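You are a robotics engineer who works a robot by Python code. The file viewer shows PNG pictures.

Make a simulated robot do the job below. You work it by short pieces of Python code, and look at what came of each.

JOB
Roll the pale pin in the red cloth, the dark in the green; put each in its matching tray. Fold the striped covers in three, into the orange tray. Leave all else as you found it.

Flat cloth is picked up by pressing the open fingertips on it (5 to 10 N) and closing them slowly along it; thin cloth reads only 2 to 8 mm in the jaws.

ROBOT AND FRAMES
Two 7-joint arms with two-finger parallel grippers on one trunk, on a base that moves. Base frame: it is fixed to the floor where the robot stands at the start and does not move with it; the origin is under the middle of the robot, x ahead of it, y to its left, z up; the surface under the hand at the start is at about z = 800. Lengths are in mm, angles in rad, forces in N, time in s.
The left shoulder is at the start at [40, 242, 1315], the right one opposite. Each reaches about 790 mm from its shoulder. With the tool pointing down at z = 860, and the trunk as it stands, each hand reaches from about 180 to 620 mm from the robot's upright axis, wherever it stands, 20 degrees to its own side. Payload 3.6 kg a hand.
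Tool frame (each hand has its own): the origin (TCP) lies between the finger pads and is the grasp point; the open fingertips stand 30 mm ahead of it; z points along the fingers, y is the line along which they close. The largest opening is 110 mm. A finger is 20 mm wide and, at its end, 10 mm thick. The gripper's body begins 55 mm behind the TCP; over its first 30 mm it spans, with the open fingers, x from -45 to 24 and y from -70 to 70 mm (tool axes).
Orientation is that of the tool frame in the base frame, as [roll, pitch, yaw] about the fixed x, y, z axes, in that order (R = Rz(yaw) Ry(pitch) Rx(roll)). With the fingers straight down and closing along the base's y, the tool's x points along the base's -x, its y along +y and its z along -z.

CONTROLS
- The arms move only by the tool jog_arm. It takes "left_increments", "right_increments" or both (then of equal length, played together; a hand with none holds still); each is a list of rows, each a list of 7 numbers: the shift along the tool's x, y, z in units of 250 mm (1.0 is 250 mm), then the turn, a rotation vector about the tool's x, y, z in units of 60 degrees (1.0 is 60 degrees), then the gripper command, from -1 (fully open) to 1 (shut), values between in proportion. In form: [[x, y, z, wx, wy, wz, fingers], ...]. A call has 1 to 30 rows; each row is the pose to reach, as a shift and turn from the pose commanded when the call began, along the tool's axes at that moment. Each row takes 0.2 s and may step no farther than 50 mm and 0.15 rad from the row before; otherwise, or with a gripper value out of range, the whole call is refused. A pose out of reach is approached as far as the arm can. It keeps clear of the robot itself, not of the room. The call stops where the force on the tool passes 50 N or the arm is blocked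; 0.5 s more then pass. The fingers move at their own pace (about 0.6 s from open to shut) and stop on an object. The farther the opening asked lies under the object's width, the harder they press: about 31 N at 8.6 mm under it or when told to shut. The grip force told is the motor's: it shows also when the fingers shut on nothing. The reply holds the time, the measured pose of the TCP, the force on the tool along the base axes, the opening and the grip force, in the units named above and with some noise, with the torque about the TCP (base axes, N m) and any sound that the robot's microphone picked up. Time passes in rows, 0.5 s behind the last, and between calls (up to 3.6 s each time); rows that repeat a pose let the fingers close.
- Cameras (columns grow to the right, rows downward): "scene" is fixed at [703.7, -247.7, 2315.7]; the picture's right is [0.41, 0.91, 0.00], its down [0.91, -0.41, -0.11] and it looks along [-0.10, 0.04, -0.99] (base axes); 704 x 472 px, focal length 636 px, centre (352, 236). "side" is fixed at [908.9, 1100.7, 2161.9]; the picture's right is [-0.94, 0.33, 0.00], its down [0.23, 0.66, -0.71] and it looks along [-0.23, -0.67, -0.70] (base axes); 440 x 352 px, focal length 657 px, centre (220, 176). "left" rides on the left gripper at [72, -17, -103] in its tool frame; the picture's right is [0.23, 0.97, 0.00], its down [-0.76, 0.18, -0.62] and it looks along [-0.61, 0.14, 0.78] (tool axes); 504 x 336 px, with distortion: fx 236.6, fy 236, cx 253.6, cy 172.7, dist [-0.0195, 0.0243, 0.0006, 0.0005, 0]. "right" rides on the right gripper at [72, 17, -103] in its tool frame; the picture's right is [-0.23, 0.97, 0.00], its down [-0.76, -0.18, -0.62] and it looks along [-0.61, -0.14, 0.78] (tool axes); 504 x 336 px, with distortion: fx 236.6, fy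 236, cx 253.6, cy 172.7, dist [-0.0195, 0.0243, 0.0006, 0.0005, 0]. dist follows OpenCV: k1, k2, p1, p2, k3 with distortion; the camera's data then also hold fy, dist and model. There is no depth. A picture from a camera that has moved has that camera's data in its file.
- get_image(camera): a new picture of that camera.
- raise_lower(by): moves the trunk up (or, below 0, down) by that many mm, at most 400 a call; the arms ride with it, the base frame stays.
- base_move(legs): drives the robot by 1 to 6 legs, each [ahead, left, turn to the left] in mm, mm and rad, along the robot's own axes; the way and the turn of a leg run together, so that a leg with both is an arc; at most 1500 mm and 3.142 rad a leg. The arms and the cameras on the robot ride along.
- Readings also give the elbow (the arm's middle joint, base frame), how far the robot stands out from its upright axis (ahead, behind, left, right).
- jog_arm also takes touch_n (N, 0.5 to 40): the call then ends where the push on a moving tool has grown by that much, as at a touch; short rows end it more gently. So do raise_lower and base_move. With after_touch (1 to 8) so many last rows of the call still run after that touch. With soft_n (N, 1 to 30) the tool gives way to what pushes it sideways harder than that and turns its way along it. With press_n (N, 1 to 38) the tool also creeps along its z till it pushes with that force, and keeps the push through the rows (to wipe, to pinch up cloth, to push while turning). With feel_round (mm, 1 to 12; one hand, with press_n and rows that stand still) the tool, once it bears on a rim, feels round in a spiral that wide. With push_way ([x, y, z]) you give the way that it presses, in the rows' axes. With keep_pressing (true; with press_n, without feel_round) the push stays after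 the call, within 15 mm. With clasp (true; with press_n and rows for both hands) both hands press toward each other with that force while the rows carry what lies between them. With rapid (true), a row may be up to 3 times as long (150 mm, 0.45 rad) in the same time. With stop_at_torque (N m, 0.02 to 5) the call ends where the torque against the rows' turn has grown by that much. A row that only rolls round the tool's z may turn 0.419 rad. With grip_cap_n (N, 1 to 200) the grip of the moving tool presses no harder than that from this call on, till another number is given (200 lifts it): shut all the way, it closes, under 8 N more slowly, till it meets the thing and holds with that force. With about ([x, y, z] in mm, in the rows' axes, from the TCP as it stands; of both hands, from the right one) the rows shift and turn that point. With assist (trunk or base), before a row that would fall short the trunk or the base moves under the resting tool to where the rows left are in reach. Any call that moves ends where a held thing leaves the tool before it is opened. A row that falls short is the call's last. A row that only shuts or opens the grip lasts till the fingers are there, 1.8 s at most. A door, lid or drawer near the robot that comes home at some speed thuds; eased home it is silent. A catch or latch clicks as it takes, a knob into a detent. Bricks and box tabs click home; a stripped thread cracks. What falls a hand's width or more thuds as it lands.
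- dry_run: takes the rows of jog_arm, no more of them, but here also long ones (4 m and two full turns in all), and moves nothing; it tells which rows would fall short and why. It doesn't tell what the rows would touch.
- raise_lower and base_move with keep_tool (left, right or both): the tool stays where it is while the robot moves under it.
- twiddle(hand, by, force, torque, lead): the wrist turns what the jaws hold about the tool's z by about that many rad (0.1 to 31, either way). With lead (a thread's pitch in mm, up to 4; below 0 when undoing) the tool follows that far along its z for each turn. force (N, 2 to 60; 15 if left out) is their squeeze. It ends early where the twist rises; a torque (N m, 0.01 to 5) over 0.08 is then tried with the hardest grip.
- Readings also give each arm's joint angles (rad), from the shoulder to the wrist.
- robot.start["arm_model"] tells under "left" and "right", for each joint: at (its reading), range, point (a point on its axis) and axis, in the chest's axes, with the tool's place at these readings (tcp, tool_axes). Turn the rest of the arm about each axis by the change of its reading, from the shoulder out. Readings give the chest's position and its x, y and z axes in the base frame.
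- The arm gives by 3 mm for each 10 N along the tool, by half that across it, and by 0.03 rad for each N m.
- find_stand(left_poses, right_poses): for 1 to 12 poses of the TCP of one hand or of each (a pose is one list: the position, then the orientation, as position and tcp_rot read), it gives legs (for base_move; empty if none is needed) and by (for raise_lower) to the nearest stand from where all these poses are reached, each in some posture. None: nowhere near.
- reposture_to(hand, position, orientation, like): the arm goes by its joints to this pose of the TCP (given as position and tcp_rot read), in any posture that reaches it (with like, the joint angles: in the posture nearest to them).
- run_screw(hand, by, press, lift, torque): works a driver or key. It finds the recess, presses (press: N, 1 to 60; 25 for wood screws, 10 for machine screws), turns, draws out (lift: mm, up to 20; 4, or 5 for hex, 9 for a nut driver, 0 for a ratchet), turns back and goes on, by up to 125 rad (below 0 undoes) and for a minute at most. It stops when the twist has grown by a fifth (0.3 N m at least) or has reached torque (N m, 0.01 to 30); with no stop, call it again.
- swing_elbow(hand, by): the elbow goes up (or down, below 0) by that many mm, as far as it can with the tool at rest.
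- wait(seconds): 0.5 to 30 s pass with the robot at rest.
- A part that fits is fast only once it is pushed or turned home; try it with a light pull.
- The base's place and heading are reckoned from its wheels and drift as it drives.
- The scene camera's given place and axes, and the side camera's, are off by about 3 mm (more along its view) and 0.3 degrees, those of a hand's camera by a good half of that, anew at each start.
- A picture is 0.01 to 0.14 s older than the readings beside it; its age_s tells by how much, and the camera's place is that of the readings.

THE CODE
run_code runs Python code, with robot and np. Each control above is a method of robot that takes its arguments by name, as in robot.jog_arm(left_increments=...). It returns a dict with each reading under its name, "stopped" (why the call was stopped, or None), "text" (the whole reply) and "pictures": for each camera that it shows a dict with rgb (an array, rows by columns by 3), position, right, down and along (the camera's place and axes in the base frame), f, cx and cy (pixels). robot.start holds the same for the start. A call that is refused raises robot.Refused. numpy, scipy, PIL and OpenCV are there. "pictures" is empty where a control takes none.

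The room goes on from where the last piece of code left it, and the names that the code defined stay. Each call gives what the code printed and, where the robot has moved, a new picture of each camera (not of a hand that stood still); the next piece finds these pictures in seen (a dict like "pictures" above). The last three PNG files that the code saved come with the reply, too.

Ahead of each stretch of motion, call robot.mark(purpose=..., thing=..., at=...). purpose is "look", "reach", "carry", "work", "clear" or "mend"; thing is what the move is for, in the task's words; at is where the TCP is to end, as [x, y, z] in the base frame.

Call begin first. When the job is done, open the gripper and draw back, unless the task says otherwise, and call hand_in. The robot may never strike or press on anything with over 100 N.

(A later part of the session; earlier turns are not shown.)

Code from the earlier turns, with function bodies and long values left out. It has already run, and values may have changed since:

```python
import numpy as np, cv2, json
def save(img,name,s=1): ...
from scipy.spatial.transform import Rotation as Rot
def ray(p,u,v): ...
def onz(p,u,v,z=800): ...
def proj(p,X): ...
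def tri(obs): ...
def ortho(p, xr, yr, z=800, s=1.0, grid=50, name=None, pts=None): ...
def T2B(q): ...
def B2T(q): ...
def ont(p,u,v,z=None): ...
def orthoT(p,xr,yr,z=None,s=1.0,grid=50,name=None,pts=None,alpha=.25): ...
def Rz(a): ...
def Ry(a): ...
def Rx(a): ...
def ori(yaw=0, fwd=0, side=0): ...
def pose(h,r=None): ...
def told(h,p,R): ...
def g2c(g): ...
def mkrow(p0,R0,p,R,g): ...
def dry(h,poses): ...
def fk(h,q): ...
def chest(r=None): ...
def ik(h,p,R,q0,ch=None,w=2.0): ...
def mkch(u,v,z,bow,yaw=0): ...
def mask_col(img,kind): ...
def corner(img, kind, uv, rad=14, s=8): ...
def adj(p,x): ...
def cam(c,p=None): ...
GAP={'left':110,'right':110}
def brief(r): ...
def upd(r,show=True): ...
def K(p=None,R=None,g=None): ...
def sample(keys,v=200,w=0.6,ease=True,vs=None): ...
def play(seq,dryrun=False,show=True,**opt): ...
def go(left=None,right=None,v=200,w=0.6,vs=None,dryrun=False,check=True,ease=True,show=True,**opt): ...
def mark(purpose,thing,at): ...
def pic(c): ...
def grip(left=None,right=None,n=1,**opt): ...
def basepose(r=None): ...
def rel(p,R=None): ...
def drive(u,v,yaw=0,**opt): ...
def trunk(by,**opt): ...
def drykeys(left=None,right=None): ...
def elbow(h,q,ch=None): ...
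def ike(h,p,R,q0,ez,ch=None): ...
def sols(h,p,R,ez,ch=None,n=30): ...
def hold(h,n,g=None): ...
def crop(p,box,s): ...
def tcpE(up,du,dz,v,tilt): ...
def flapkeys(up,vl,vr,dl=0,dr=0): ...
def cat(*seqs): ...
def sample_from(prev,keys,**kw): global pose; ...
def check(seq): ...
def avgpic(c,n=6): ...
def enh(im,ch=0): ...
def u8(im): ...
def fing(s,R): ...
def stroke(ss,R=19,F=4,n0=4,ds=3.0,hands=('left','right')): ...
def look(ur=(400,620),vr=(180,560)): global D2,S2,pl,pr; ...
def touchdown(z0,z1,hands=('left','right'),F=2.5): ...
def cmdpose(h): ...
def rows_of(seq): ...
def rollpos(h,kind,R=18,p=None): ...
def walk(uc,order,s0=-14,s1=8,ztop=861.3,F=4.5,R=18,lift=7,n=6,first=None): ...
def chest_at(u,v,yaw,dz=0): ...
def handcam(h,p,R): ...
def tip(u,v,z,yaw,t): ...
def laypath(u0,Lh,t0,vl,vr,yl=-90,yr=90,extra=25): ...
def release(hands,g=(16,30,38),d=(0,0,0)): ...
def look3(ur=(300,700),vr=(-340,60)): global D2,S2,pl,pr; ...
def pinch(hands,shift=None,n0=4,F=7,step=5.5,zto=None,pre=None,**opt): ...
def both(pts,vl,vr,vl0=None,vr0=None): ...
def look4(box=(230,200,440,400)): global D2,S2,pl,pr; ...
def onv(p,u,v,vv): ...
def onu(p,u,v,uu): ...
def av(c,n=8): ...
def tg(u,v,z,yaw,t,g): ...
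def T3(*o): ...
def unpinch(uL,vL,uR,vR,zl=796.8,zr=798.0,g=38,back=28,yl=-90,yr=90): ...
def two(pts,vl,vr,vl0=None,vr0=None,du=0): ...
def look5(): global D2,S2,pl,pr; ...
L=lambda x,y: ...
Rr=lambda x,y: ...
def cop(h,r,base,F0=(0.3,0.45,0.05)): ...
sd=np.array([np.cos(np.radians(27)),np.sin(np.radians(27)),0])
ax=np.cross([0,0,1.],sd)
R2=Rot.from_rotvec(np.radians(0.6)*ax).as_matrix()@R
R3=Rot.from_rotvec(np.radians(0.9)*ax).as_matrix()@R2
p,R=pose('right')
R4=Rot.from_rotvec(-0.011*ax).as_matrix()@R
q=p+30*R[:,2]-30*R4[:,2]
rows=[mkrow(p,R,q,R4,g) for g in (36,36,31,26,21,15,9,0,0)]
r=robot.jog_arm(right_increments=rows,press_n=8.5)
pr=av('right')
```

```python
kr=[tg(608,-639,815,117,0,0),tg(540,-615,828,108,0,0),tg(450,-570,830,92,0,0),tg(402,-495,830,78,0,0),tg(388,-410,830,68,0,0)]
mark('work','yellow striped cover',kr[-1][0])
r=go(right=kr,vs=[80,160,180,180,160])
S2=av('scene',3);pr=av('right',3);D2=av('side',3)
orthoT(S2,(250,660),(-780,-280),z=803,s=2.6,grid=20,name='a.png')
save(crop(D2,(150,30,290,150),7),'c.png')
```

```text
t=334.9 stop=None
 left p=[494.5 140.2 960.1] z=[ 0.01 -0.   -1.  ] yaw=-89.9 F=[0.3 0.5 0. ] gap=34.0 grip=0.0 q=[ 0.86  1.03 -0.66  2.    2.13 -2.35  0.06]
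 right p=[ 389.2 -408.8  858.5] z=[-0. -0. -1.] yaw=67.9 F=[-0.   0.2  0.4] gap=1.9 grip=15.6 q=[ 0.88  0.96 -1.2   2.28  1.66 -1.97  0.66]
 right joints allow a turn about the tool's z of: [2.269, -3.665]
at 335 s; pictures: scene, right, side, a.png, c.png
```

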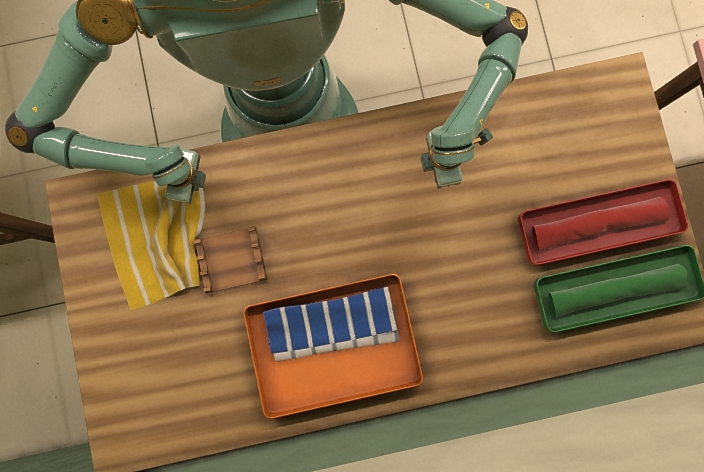

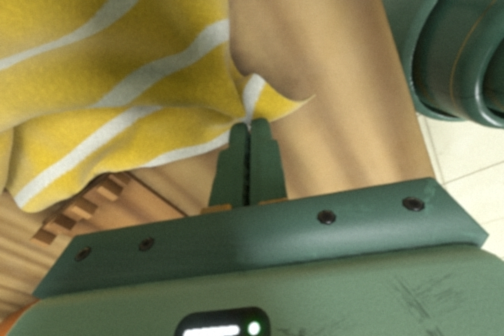

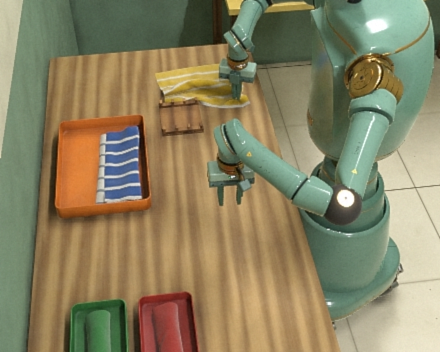

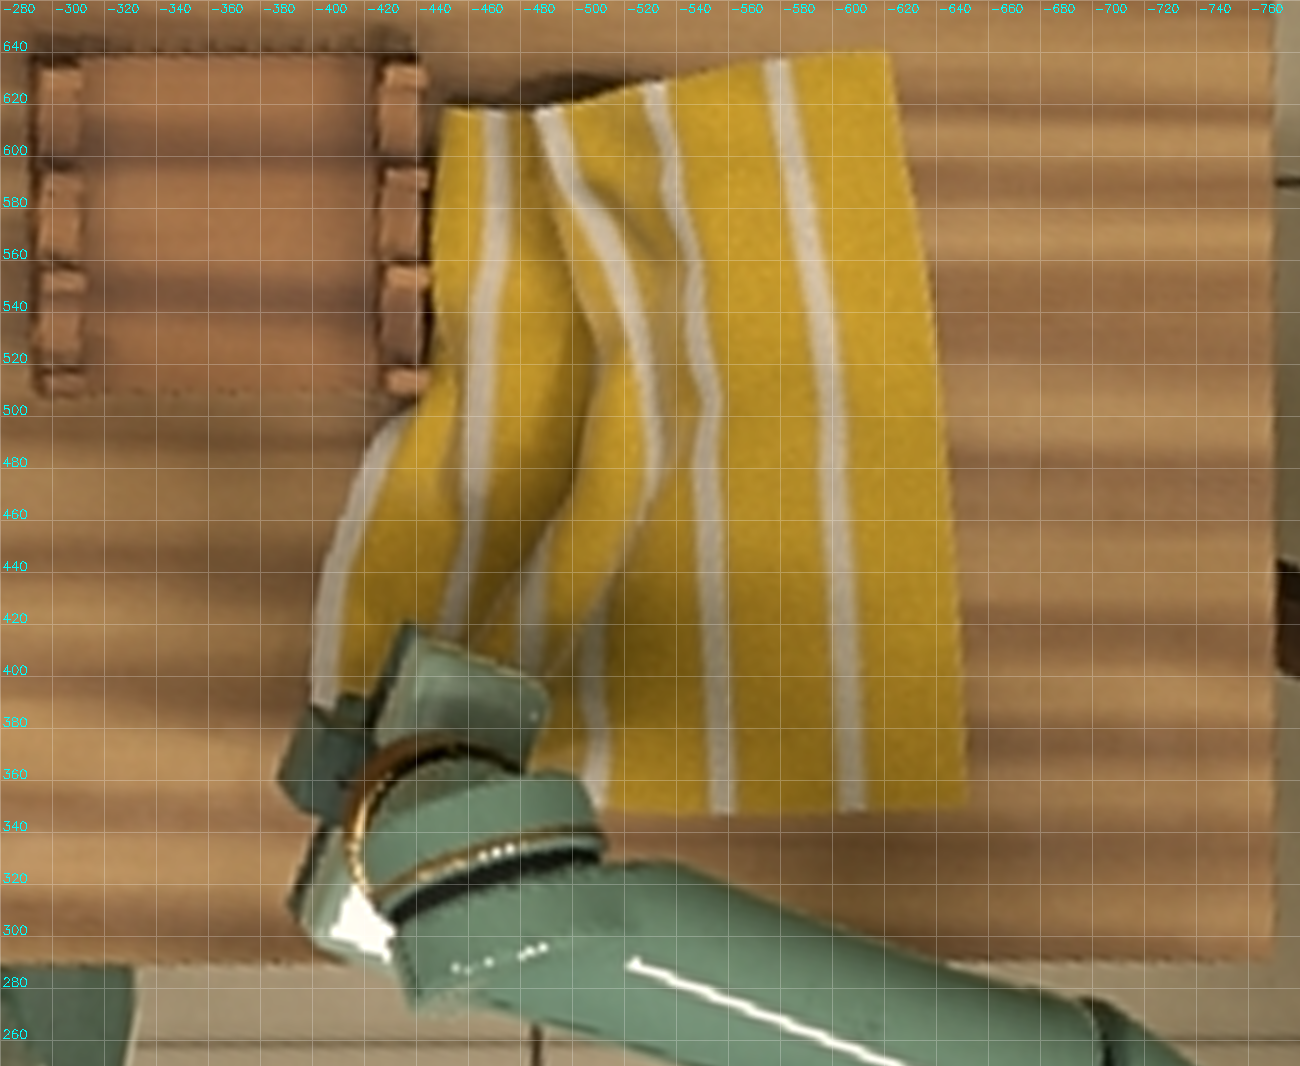

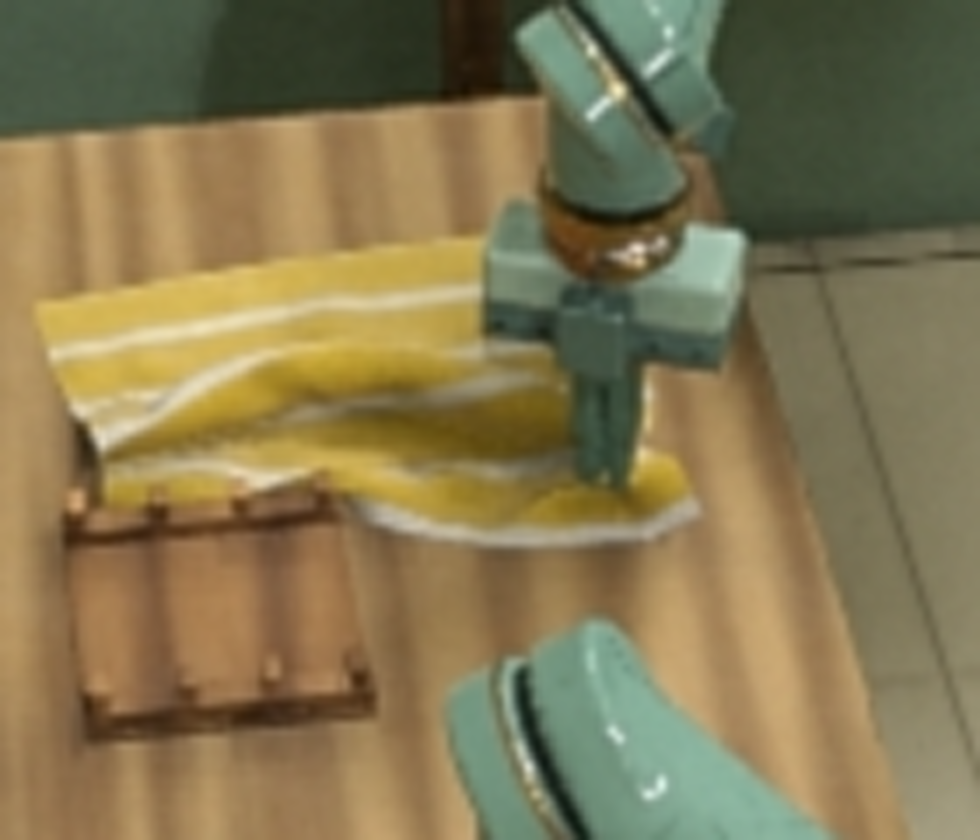

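```python
for v in (-330,-350,-370,-390,-410):
  for yaw in (-90,-70,-110):
    kl=[tg(450,-100,900,-90,0,34),tg(392,v+25,865,yaw,0,34),tg(385,v,830,yaw,0,34),tg(385,v,797,yaw,0,34)]
    kr=[tg(385,-520,870,85,0,34),tg(378,-620,865,92,0,34),tg(378,-628,830,92,0,34),tg(378,-628,797,92,0,34)]
    seq=sample({'left':kl,'right':kr},v=200)
    n=len(seq['left']);idx=np.unique(np.linspace(0,n-1,min(n,30)).astype(int))
    t=robot.dry_run(**rows_of({h:[Lq[i] for i in idx] for h,Lq in seq.items()}))['text']
    print(v,yaw,n,t[:230].replace('\n',' | '))
```

```text
-330 -90 15 every row is in reach
-330 -70 15 every row is in reach
-330 -110 15 every row is in reach
-350 -90 15 every row is in reach
-350 -70 15 every row is in reach
-350 -110 15 every row is in reach
-370 -90 16 every row is in reach
-370 -70 16 every row is in reach
-370 -110 16 every row is in reach
-390 -90 16 left hand would fall short: row 16 (row 16: joint 2 at its end (1 is at the shoulder); short by 15.0 mm and 0.0 rad; no clear posture reaches the last pose from here; it does with the base -71.0 mm ahead and -71.0 to the left; it 
-390 -70 16 left hand would fall short: row 16 (row 16: joint 2 at its end (1 is at the shoulder); short by 15.0 mm and 0.0 rad; no clear posture reaches the last pose from here; it does with the base -71.0 mm ahead and -71.0 to the left; it 
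-390 -110 16 left hand would fall short: row 16 (row 16: joint 2 at its end (1 is at the shoulder); short by 15.0 mm and 0.0 rad; no clear posture reaches the last pose from here; it does with the base -71.0 mm ahead and -71.0 to the left; it 
-410 -90 17 left hand would fall short: row 15, 16, 17 (row 15: joint 2 at its end (1 is at the shoulder); short by 11.0 mm and 0.0 rad; no clear posture reaches the last pose from here; it does with the base -71.0 mm ahead and -71.0 to the l
-410 -70 17 left hand would fall short: row 15, 16, 17 (row 15: joint 2 at its end (1 is at the shoulder); short by 11.0 mm and 0.0 rad; no clear posture reaches the last pose from here; it does with the base -71.0 mm ahead and -71.0 to the l
-410 -110 17 left hand would fall short: row 15, 16, 17 (row 15: joint 2 at its end (1 is at the shoulder); short by 11.0 mm and 0.0 rad; no clear posture reaches the last pose from here; it does with the base -71.0 mm ahead and -71.0 to the l
at 335 s; pictures: scene, side
```

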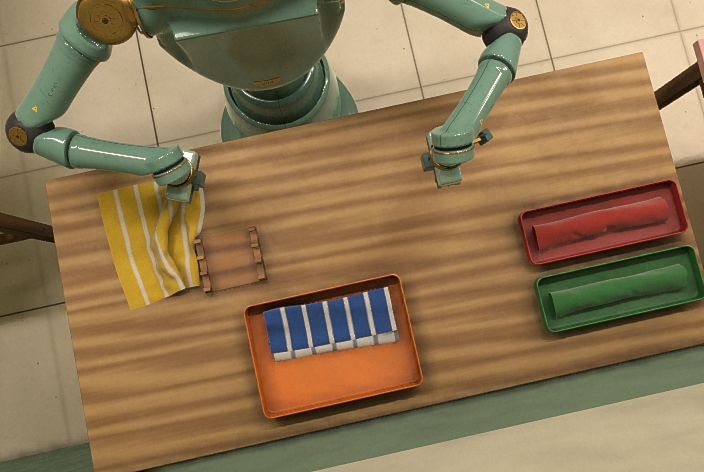

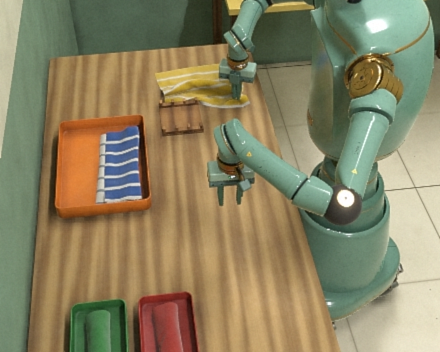

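```python
kr=[tg(385,-365,820,78,0,0),tg(386,-345,803,82,0,0)]
mark('work','yellow striped cover',kr[-1][0])
r=go(right=kr,vs=[100,70])
S2=av('scene',3);pr=av('right',3);D2=av('side',3)
orthoT(S2,(250,660),(-780,-280),z=803,s=2.6,grid=20,name='a.png')
save(crop(D2,(150,30,290,150),7),'c.png')
save(crop(pr,(100,20,400,220),4),'b.png')
```

```text
t=336.5 stop=None
 left p=[494.5 140.3 960. ] z=[ 0.01 -0.   -1.  ] yaw=-89.9 F=[ 0.3  0.5 -0.1] gap=34.0 grip=0.1 q=[ 0.86  1.03 -0.65  2.    2.13 -2.35  0.06]
 right p=[ 385.3 -345.5  833.5] z=[-0.  0. -1.] yaw=81.7 F=[ 0.3 -0.   1. ] gap=1.9 grip=15.7 q=[ 0.88  0.74 -1.3   2.21  1.59 -2.04  0.58]
 right joints allow a turn about the tool's z of: [2.443, -3.491]
at 336 s; pictures: scene, right, side, a.png, c.png, b.png
```

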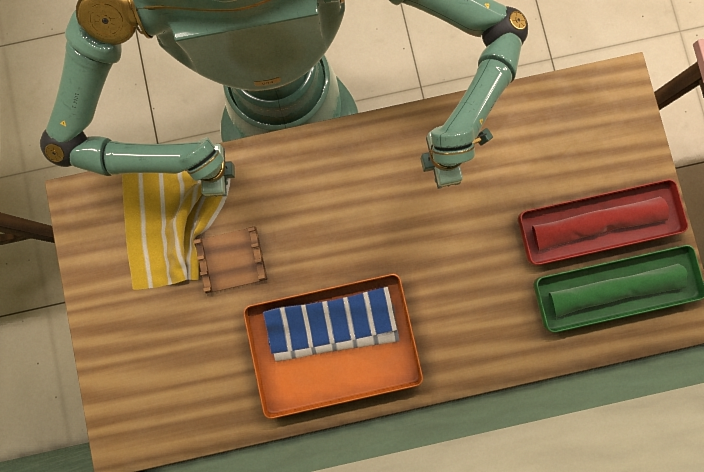

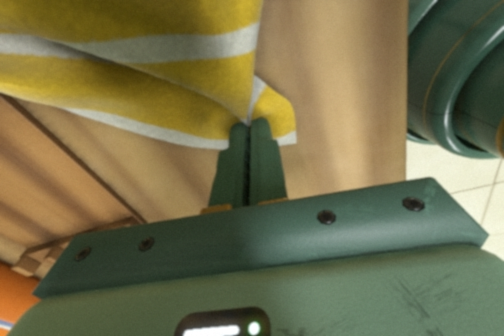

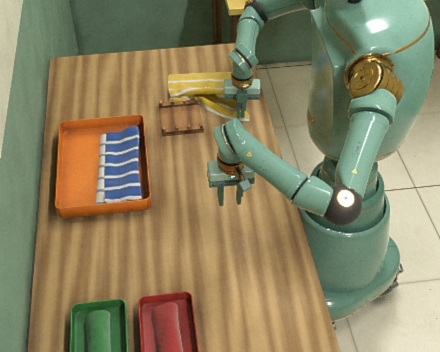

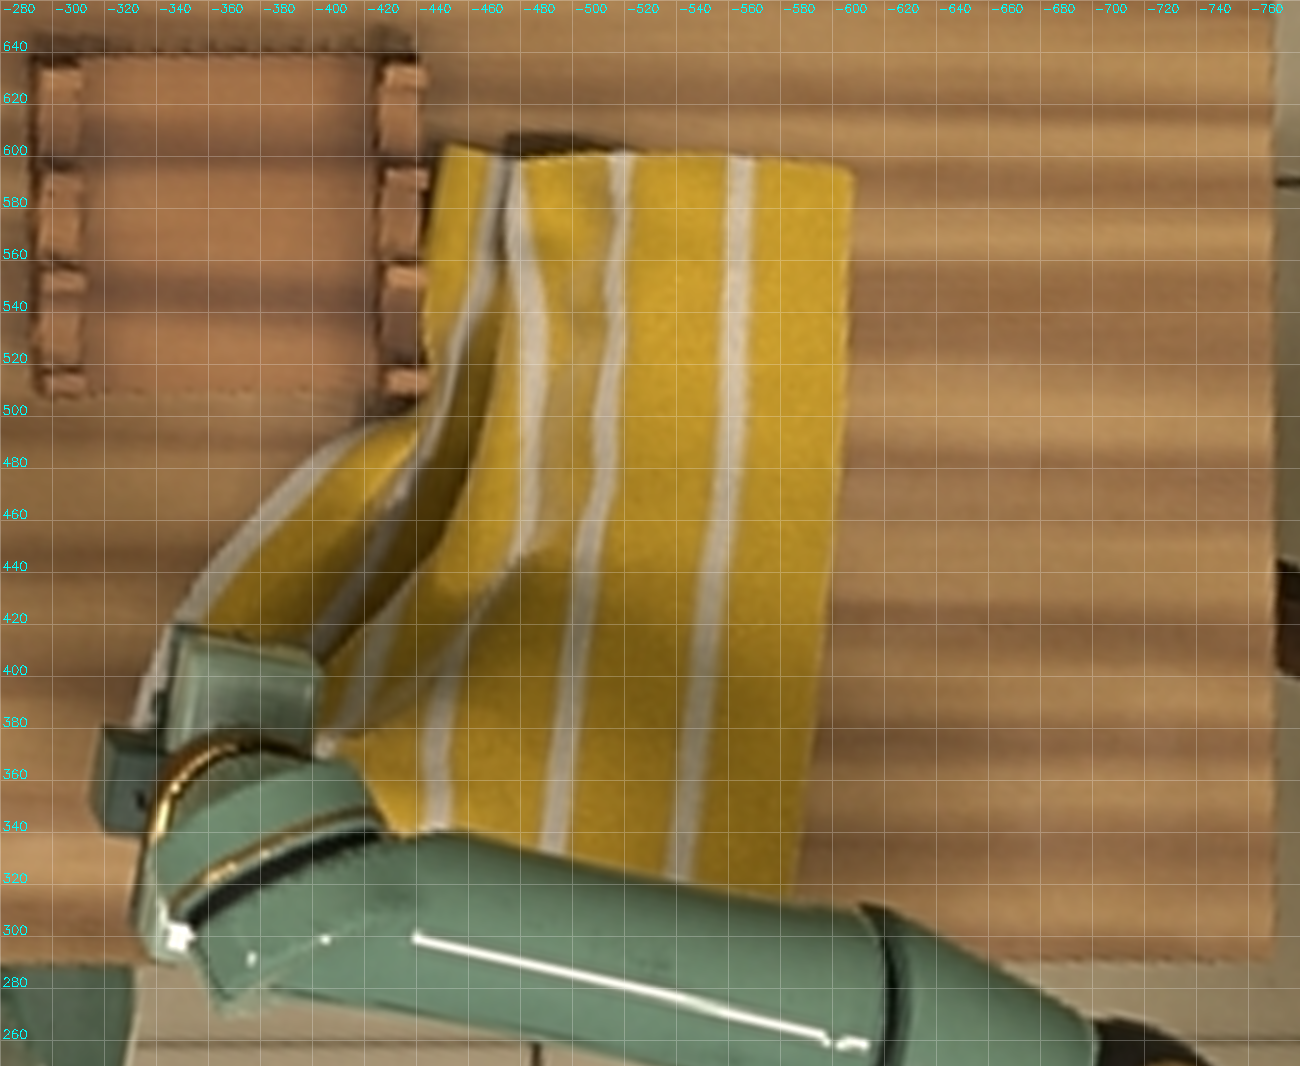

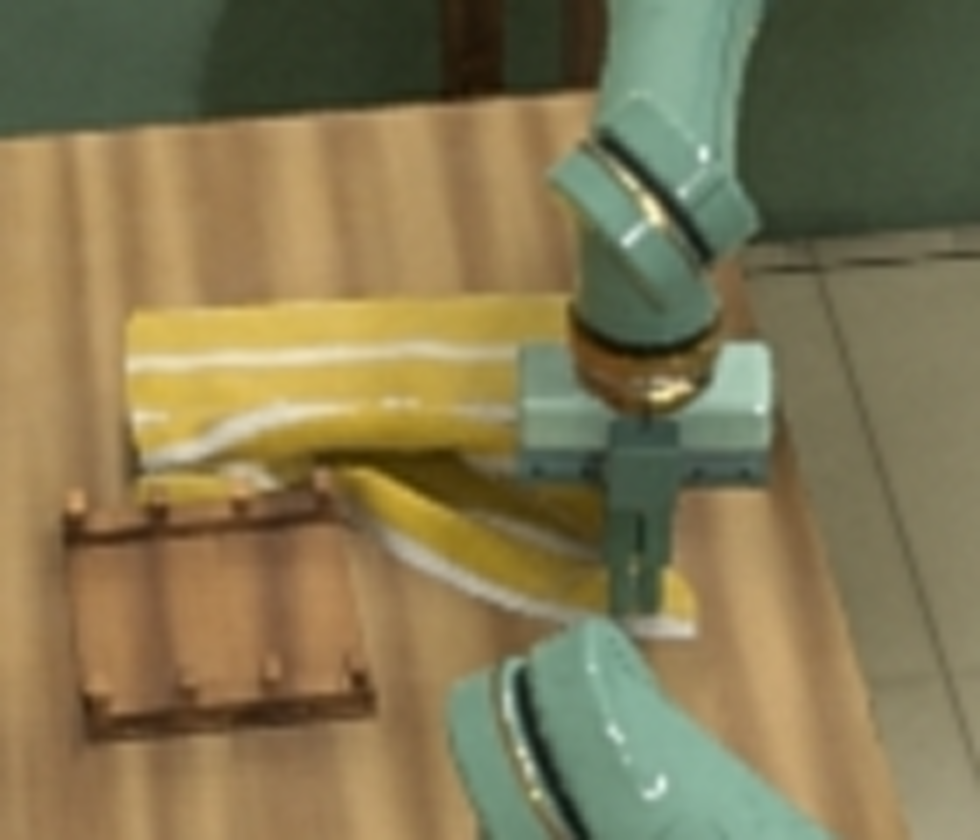

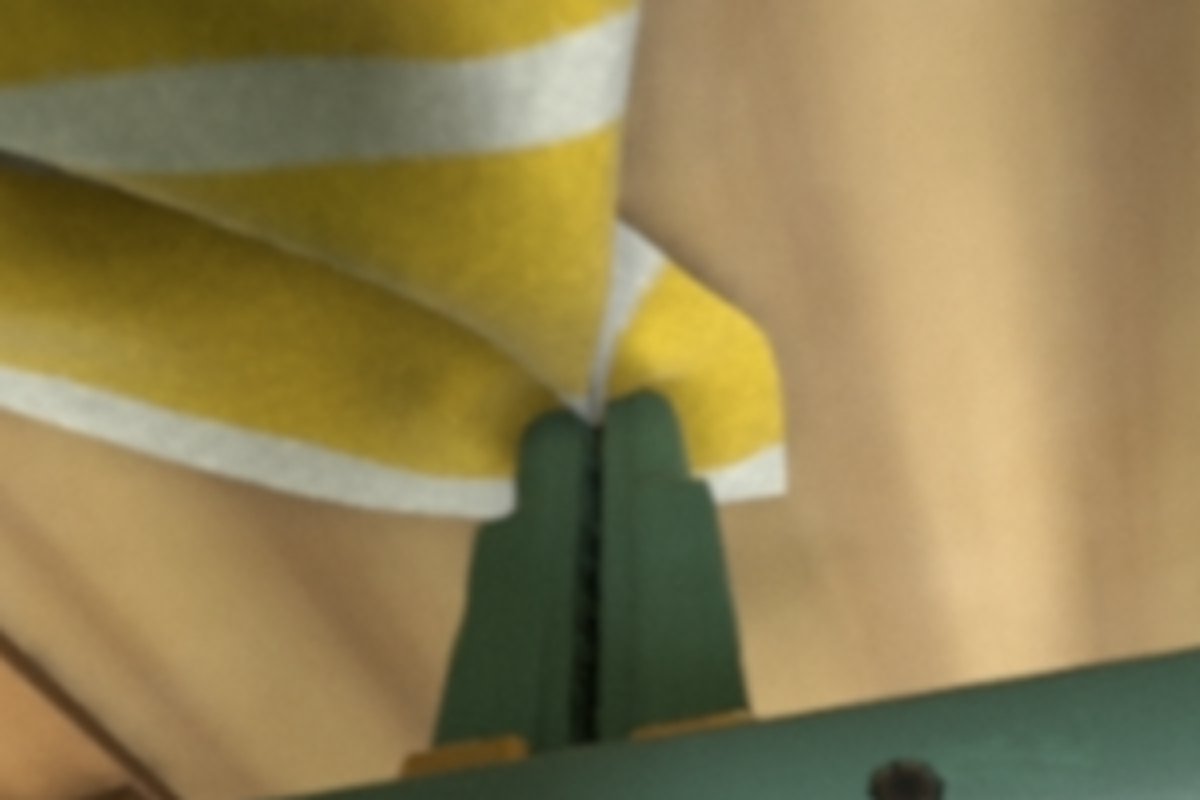

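```python
kr=[tg(386,-345,803,82,0,32),tg(384,-350,845,82,0,33),tg(360,-470,868,83,0,34),tg(337,-553,860,84,0,34),tg(334,-563,840,84,0,34)]
kl=[tg(480,60,925,-90,0,34),tg(465,-20,918,-91,0,34),tg(425,-200,895,-94,0,34),tg(390,-332,865,-97,0,34),tg(385,-346,840,-98,0,34)]
mark('reach','yellow striped cover',kr[-1][0])
r=go(left=kl,right=kr,vs=[140,220,240,220,100])
look3((260,640),(-660,-260))
```

```text
t=340.1 stop=None
 left p=[ 383.4 -346.6  870.1] z=[-0.  0. -1.] yaw=-98.0 F=[0.2 0.6 0. ] gap=34.0 grip=0.1 q=[ 0.99 -0.29 -1.34  1.41  1.64 -2.3   0.66]
 right p=[ 334.8 -563.7  869. ] z=[-0.    0.01 -1.  ] yaw=84.1 F=[0.2 0.2 0.4] gap=32.6 grip=0.1 q=[ 0.69  1.58 -1.12  2.34  1.55 -1.38 -0.26]
 left joints allow a turn about the tool's z of: [3.665, -2.269] | right joints allow a turn about the tool's z of: [3.142, -2.618]
at 340 s; pictures: scene, right, left, side, a.png, b.png
```

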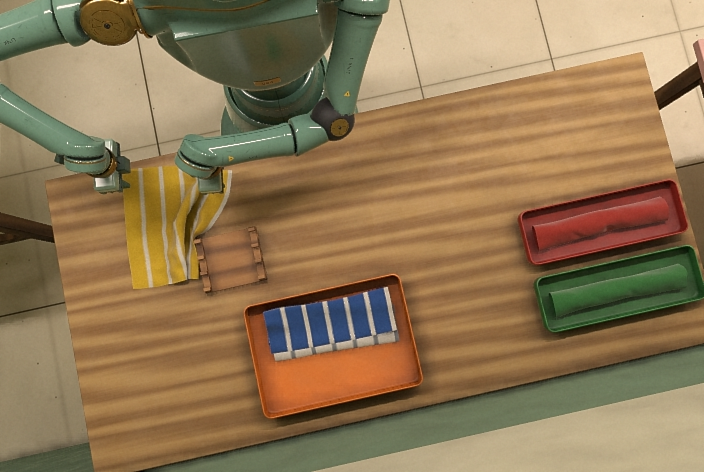

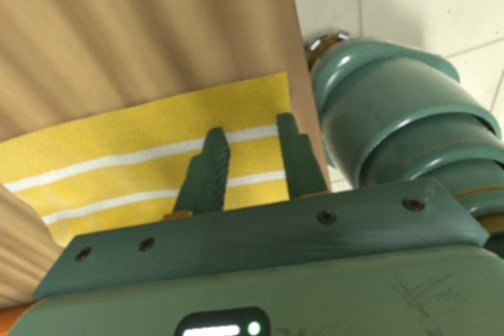

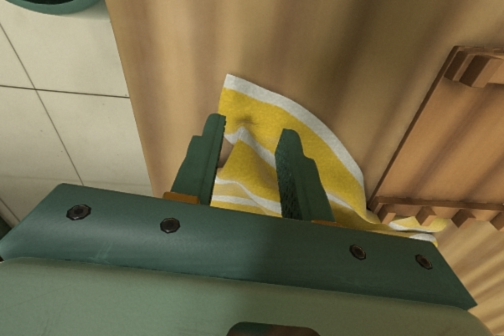

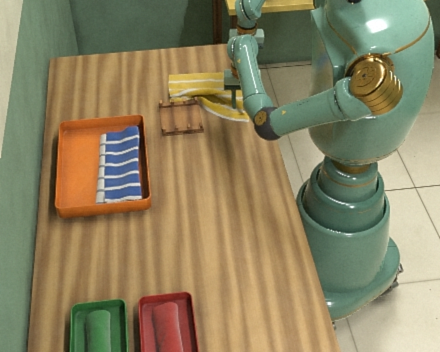

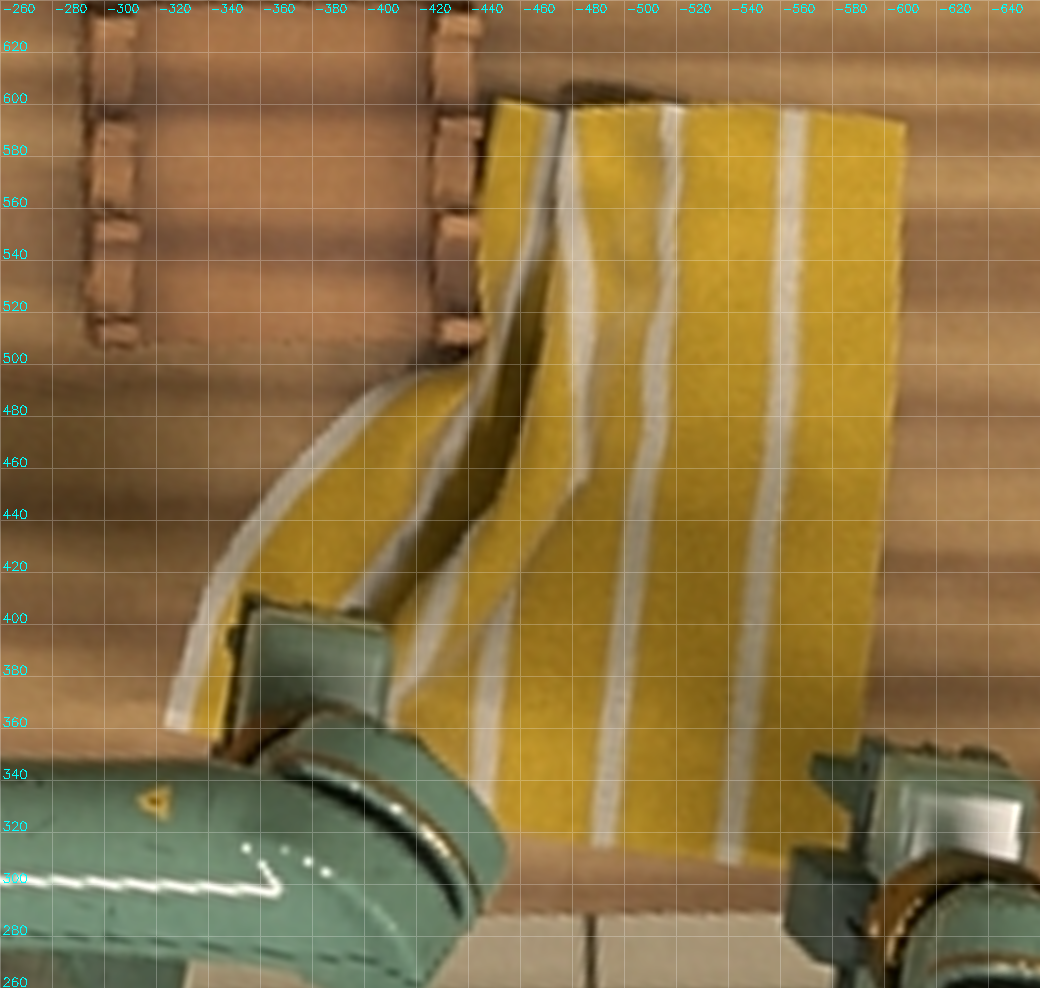

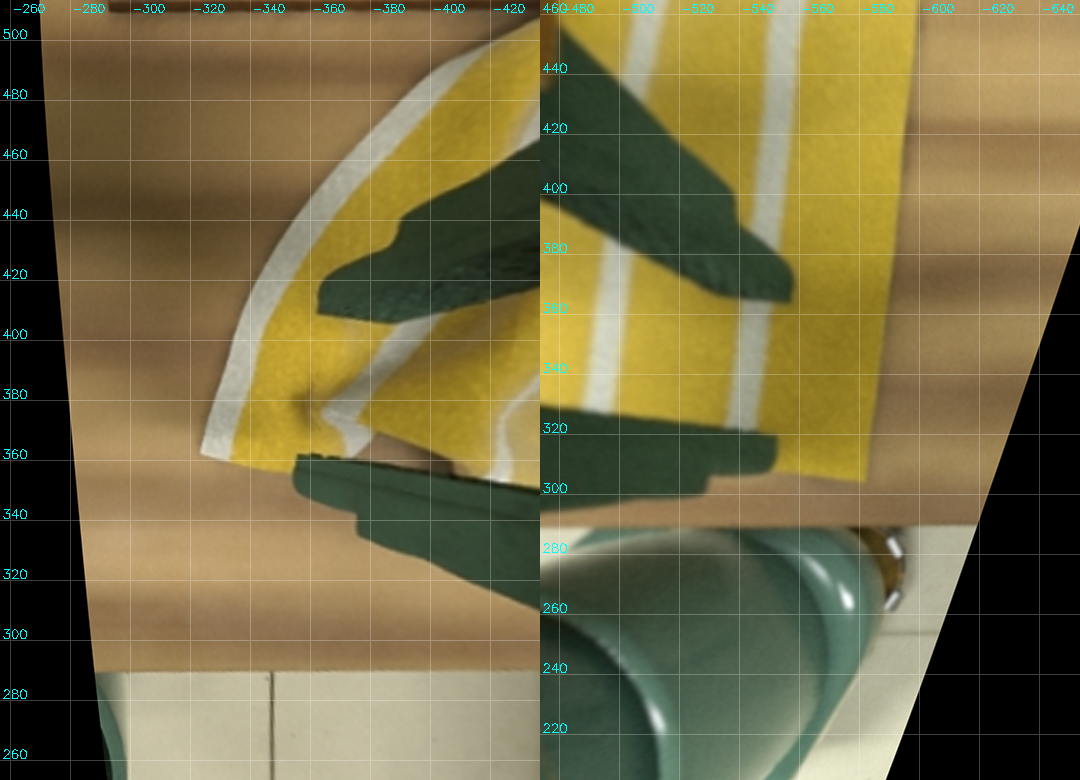

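```python
mark('reach','yellow striped cover',[335,-564,829])
s=sample({'left':[K([384.5,-348,836],ori(-103,0),34)],'right':[K([335,-564,836],ori(84,0),34)]},v=110,ease=False)
r=play(s,show=False)
BASE={h:(B2T(r[h+'_torque']),B2T(r[h+'_ft_force'])) for h in('left','right')}
s={'left':[K([384.5,-348,z],ori(-103,0),34) for z in(832,829,827.5,827)],'right':[K([335,-564,z],ori(84,0),34) for z in(832,829,827.5,827)]}
r=play(s,press_n=8)
def cops(r):
    for h in('left','right'):
        c,F=cop(h,r,*BASE[h]);R=pose(h)[1];y=R[:2,1]*np.sign(R[0,1])
        print(h,'along closing',round(float(c@y),1),'cop',c,F)
cops(r)
```

```text
t=342.1 stop=None
 left p=[ 385.  -347.9  828.8] z=[ 0. -0. -1.] yaw=-102.6 F=[ 0.2  0.4 11. ] gap=34.0 grip=0.0 q=[ 0.92 -0.29 -1.36  1.32  1.46 -2.15  0.43]
 right p=[ 334.8 -563.4  828.8] z=[-0.  0. -1.] yaw=84.2 F=[ 0.4 -1.3 13. ] gap=32.6 grip=0.1 q=[ 0.63  1.5  -1.16  2.26  1.43 -1.32 -0.26]
 left joints allow a turn about the tool's z of: [3.316, -1.92] | right joints allow a turn about the tool's z of: [3.142, -2.618]
left along closing -5.3 cop [-4.8  2.7] [ 0.6 -0.2 10.9]
right along closing -21.0 cop [-20.9   2.2] [ 0.1 -1.7 12.7]
at 342 s; pictures: scene, right, left, side
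```

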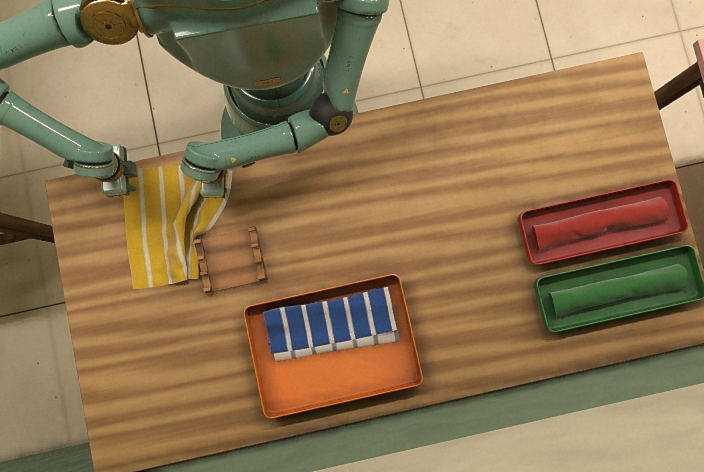

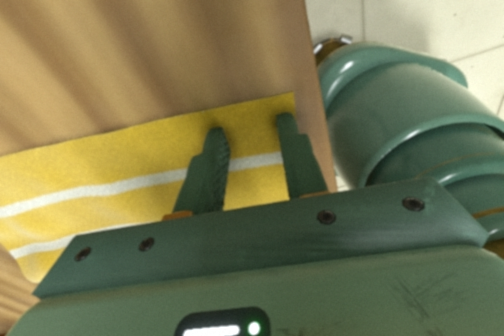

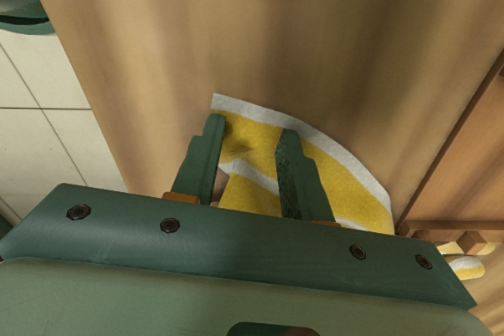

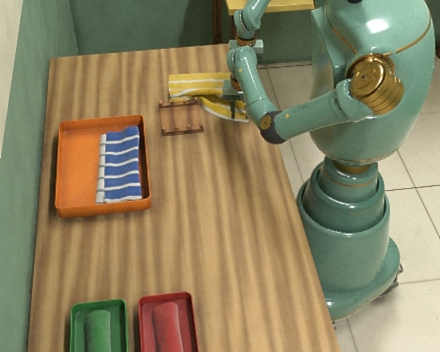

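```python
def tiltrow(h,a,dz=0,g=None):
    """raw row: turn by a (rad; + lowers the far finger) about the fingertips, rise by dz"""
    p,R=pose(h);y=R[:,1]*np.sign(R[0,1]);axx=np.cross([0,0,1.],y);axx/=np.linalg.norm(axx)
    Rn=Rot.from_rotvec(a*axx).as_matrix()@R
    return mkrow(p,R,p+30*R[:,2]-30*Rn[:,2]+[0,0,dz],Rn,GAP[h] if g is None else g)
r=robot.jog_arm(left_increments=[tiltrow('left',0.001,0.8)]*2,right_increments=[tiltrow('right',0.016,1.2)]*2);upd(r);cops(r)
```

```text
t=342.6 stop=None
 left p=[ 385.  -347.9  828.8] z=[ 0. -0. -1.] yaw=-102.6 F=[-0.7  2.  11.9] gap=34.0 grip=0.1 q=[ 0.92 -0.29 -1.36  1.32  1.46 -2.15  0.43]
 right p=[ 335.1 -563.5  828.7] z=[-0.02  0.   -1.  ] yaw=84.3 F=[ 0.4 -0.4  5.5] gap=32.6 grip=0.0 q=[ 0.64  1.49 -1.16  2.25  1.45 -1.34 -0.27]
 left joints allow a turn about the tool's z of: [3.316, -1.92] | right joints allow a turn about the tool's z of: [3.142, -2.618]
left along closing -1.0 cop [-0.8  1.1] [-0.4  1.4 11.8]
right along closing -2.8 cop [-2.5  2.8] [ 0.2 -0.9  5.2]
at 343 s; pictures: scene, side
```

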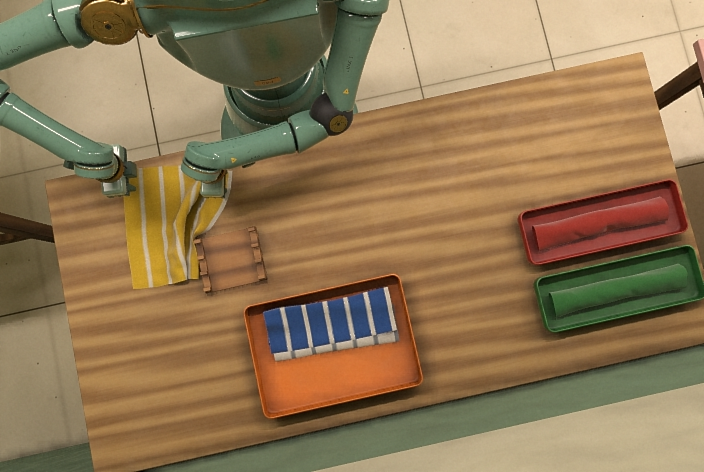

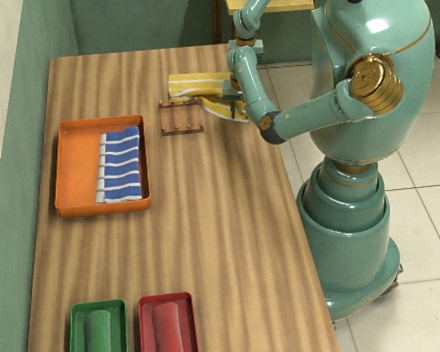

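```python
def closerows(h,gs): return [tiltrow(h,0,0,g) for g in gs]
gs=(34,30,25,20,15,9,0,0)
r=robot.jog_arm(left_increments=closerows('left',gs),right_increments=closerows('right',gs),press_n=8);GAP['left']=GAP['right']=0;upd(r)
pl=av('left',3);pr=av('right',3);save(np.hstack([crop(pl,(150,50,350,220),4.5),crop(pr,(150,50,350,220),4.5)]),'a.png')
```

```text
t=350.3 stop=None
 left p=[ 384.8 -347.8  828.9] z=[-0. -0. -1.] yaw=-102.7 F=[-0.   1.6  5. ] gap=2.6 grip=20.1 q=[ 0.92 -0.29 -1.36  1.32  1.46 -2.15  0.43]
 right p=[ 335.2 -563.   828.4] z=[-0.01  0.   -1.  ] yaw=84.3 F=[-0.4  1.1 10.5] gap=2.6 grip=15.2 q=[ 0.63  1.49 -1.16  2.25  1.44 -1.33 -0.26]
 left joints allow a turn about the tool's z of: [3.316, -2.094] | right joints allow a turn about the tool's z of: [3.142, -2.618]
at 350 s; pictures: scene, right, left, side, a.png
```

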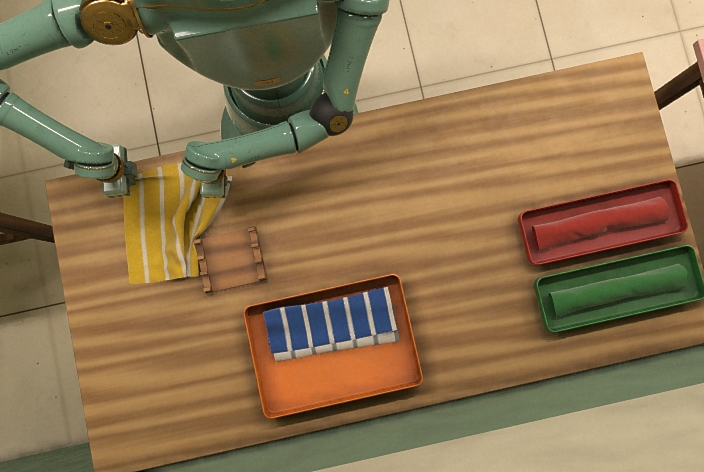

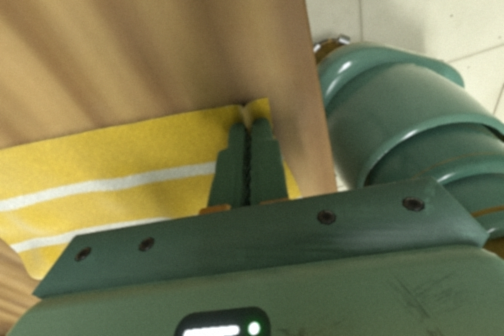

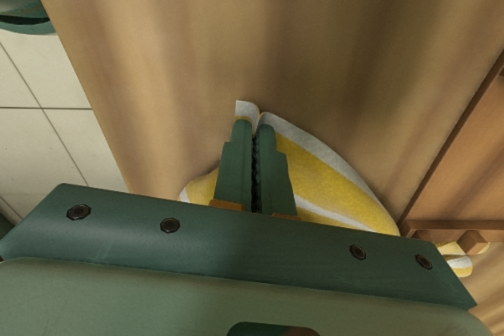

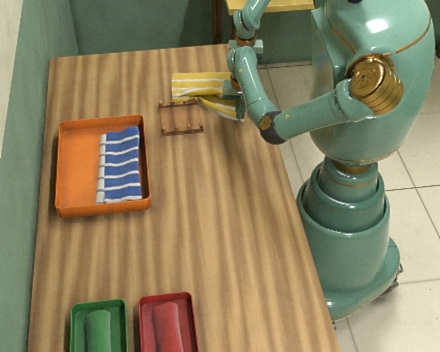

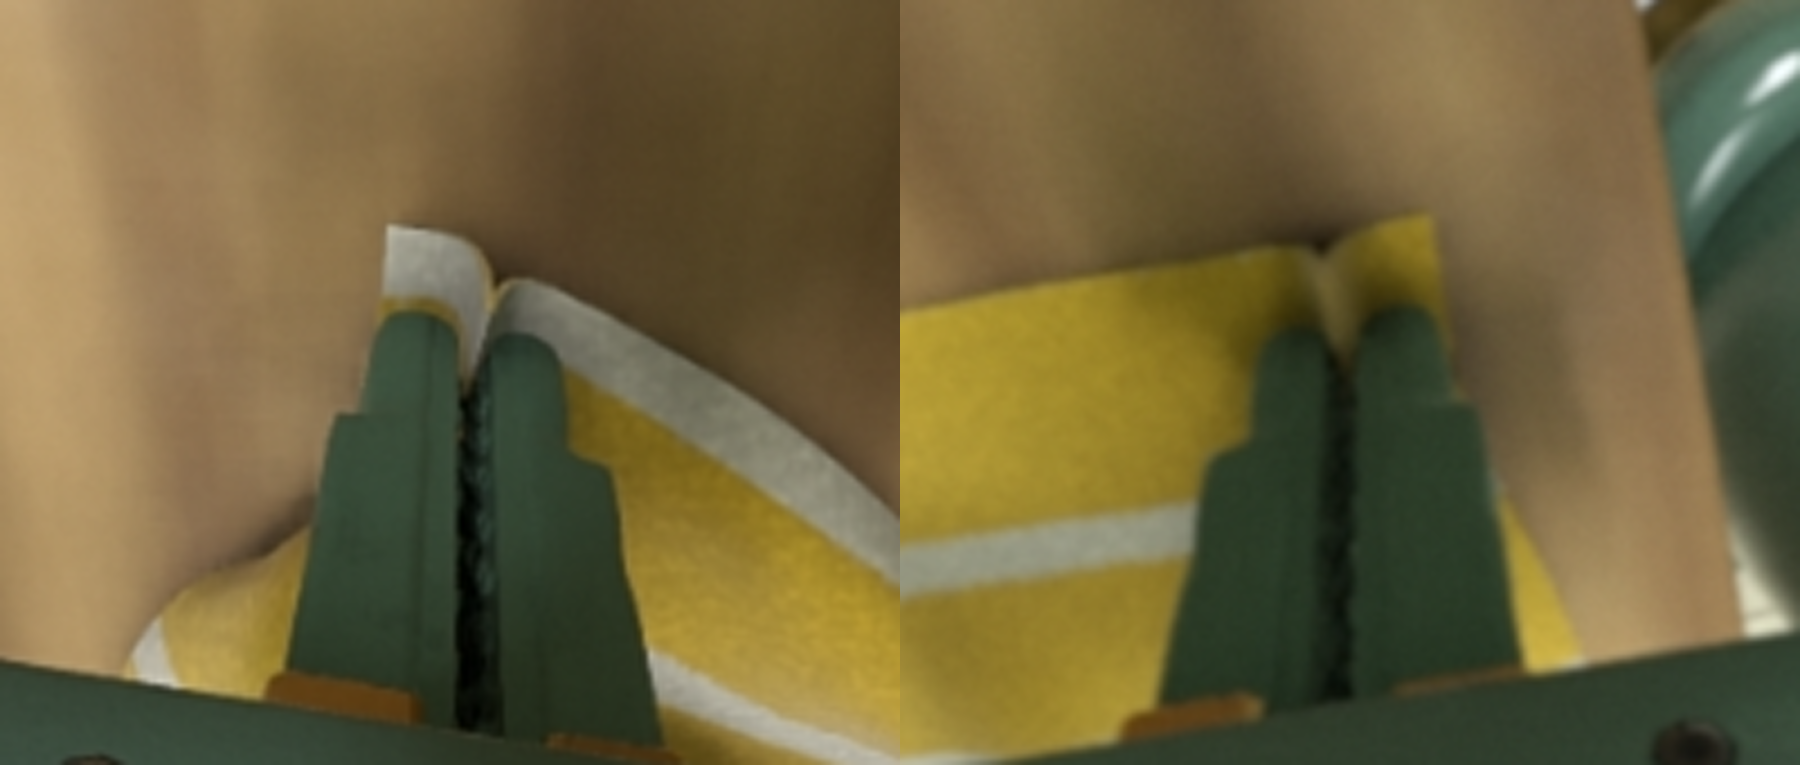

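```python
kl=[tg(388,-345,870,-100,0,0),tg(405,-328,985,-94,6,0),tg(450,-285,1085,-90,14,0),tg(510,-130,1100,-90,22,0),tg(580,-25,1090,-90,26,0),tg(632,-6,1075,-90,28,0)]
kr=[tg(348,-572,870,84,0,0),tg(392,-573,985,88,6,0),tg(450,-533,1085,90,14,0),tg(510,-378,1100,90,22,0),tg(580,-273,1090,90,26,0),tg(632,-254,1075,90,28,0)]
mark('carry','yellow striped cover',kr[-1][0])
r=go(left=kl,right=kr,vs=[140,190,200,210,170,90])
S2=pic('scene');D2=pic('side');pl=pic('left');pr=pic('right')
save(np.hstack([crop(S2,(230,190,430,310),5),crop(D2,(130,80,230,200),5)]),'a.png')
save(np.hstack([crop(pl,(100,0,320,220),4),crop(pr,(180,0,400,220),4)]),'b.png')
```

```text
t=355.0 stop=None
 left p=[ 618.    -5.9 1100.5] z=[ 0.47  0.   -0.88] yaw=-90.0 F=[0.  0.4 1.2] gap=2.6 grip=19.7 q=[ 1.38  0.6  -0.89  1.84  1.84 -2.36  0.26]
 right p=[ 619.4 -256.1 1101.9] z=[ 0.47 -0.   -0.88] yaw=89.8 F=[0.  1.3 0.2] gap=2.6 grip=15.1 q=[ 1.47  0.26 -1.02  1.66  1.77 -2.39  0.39]
 left joints allow a turn about the tool's z of: [3.491, -2.793] | right joints allow a turn about the tool's z of: [2.618, -3.491]
at 355 s; pictures: scene, right, left, side, a.png, b.png
```

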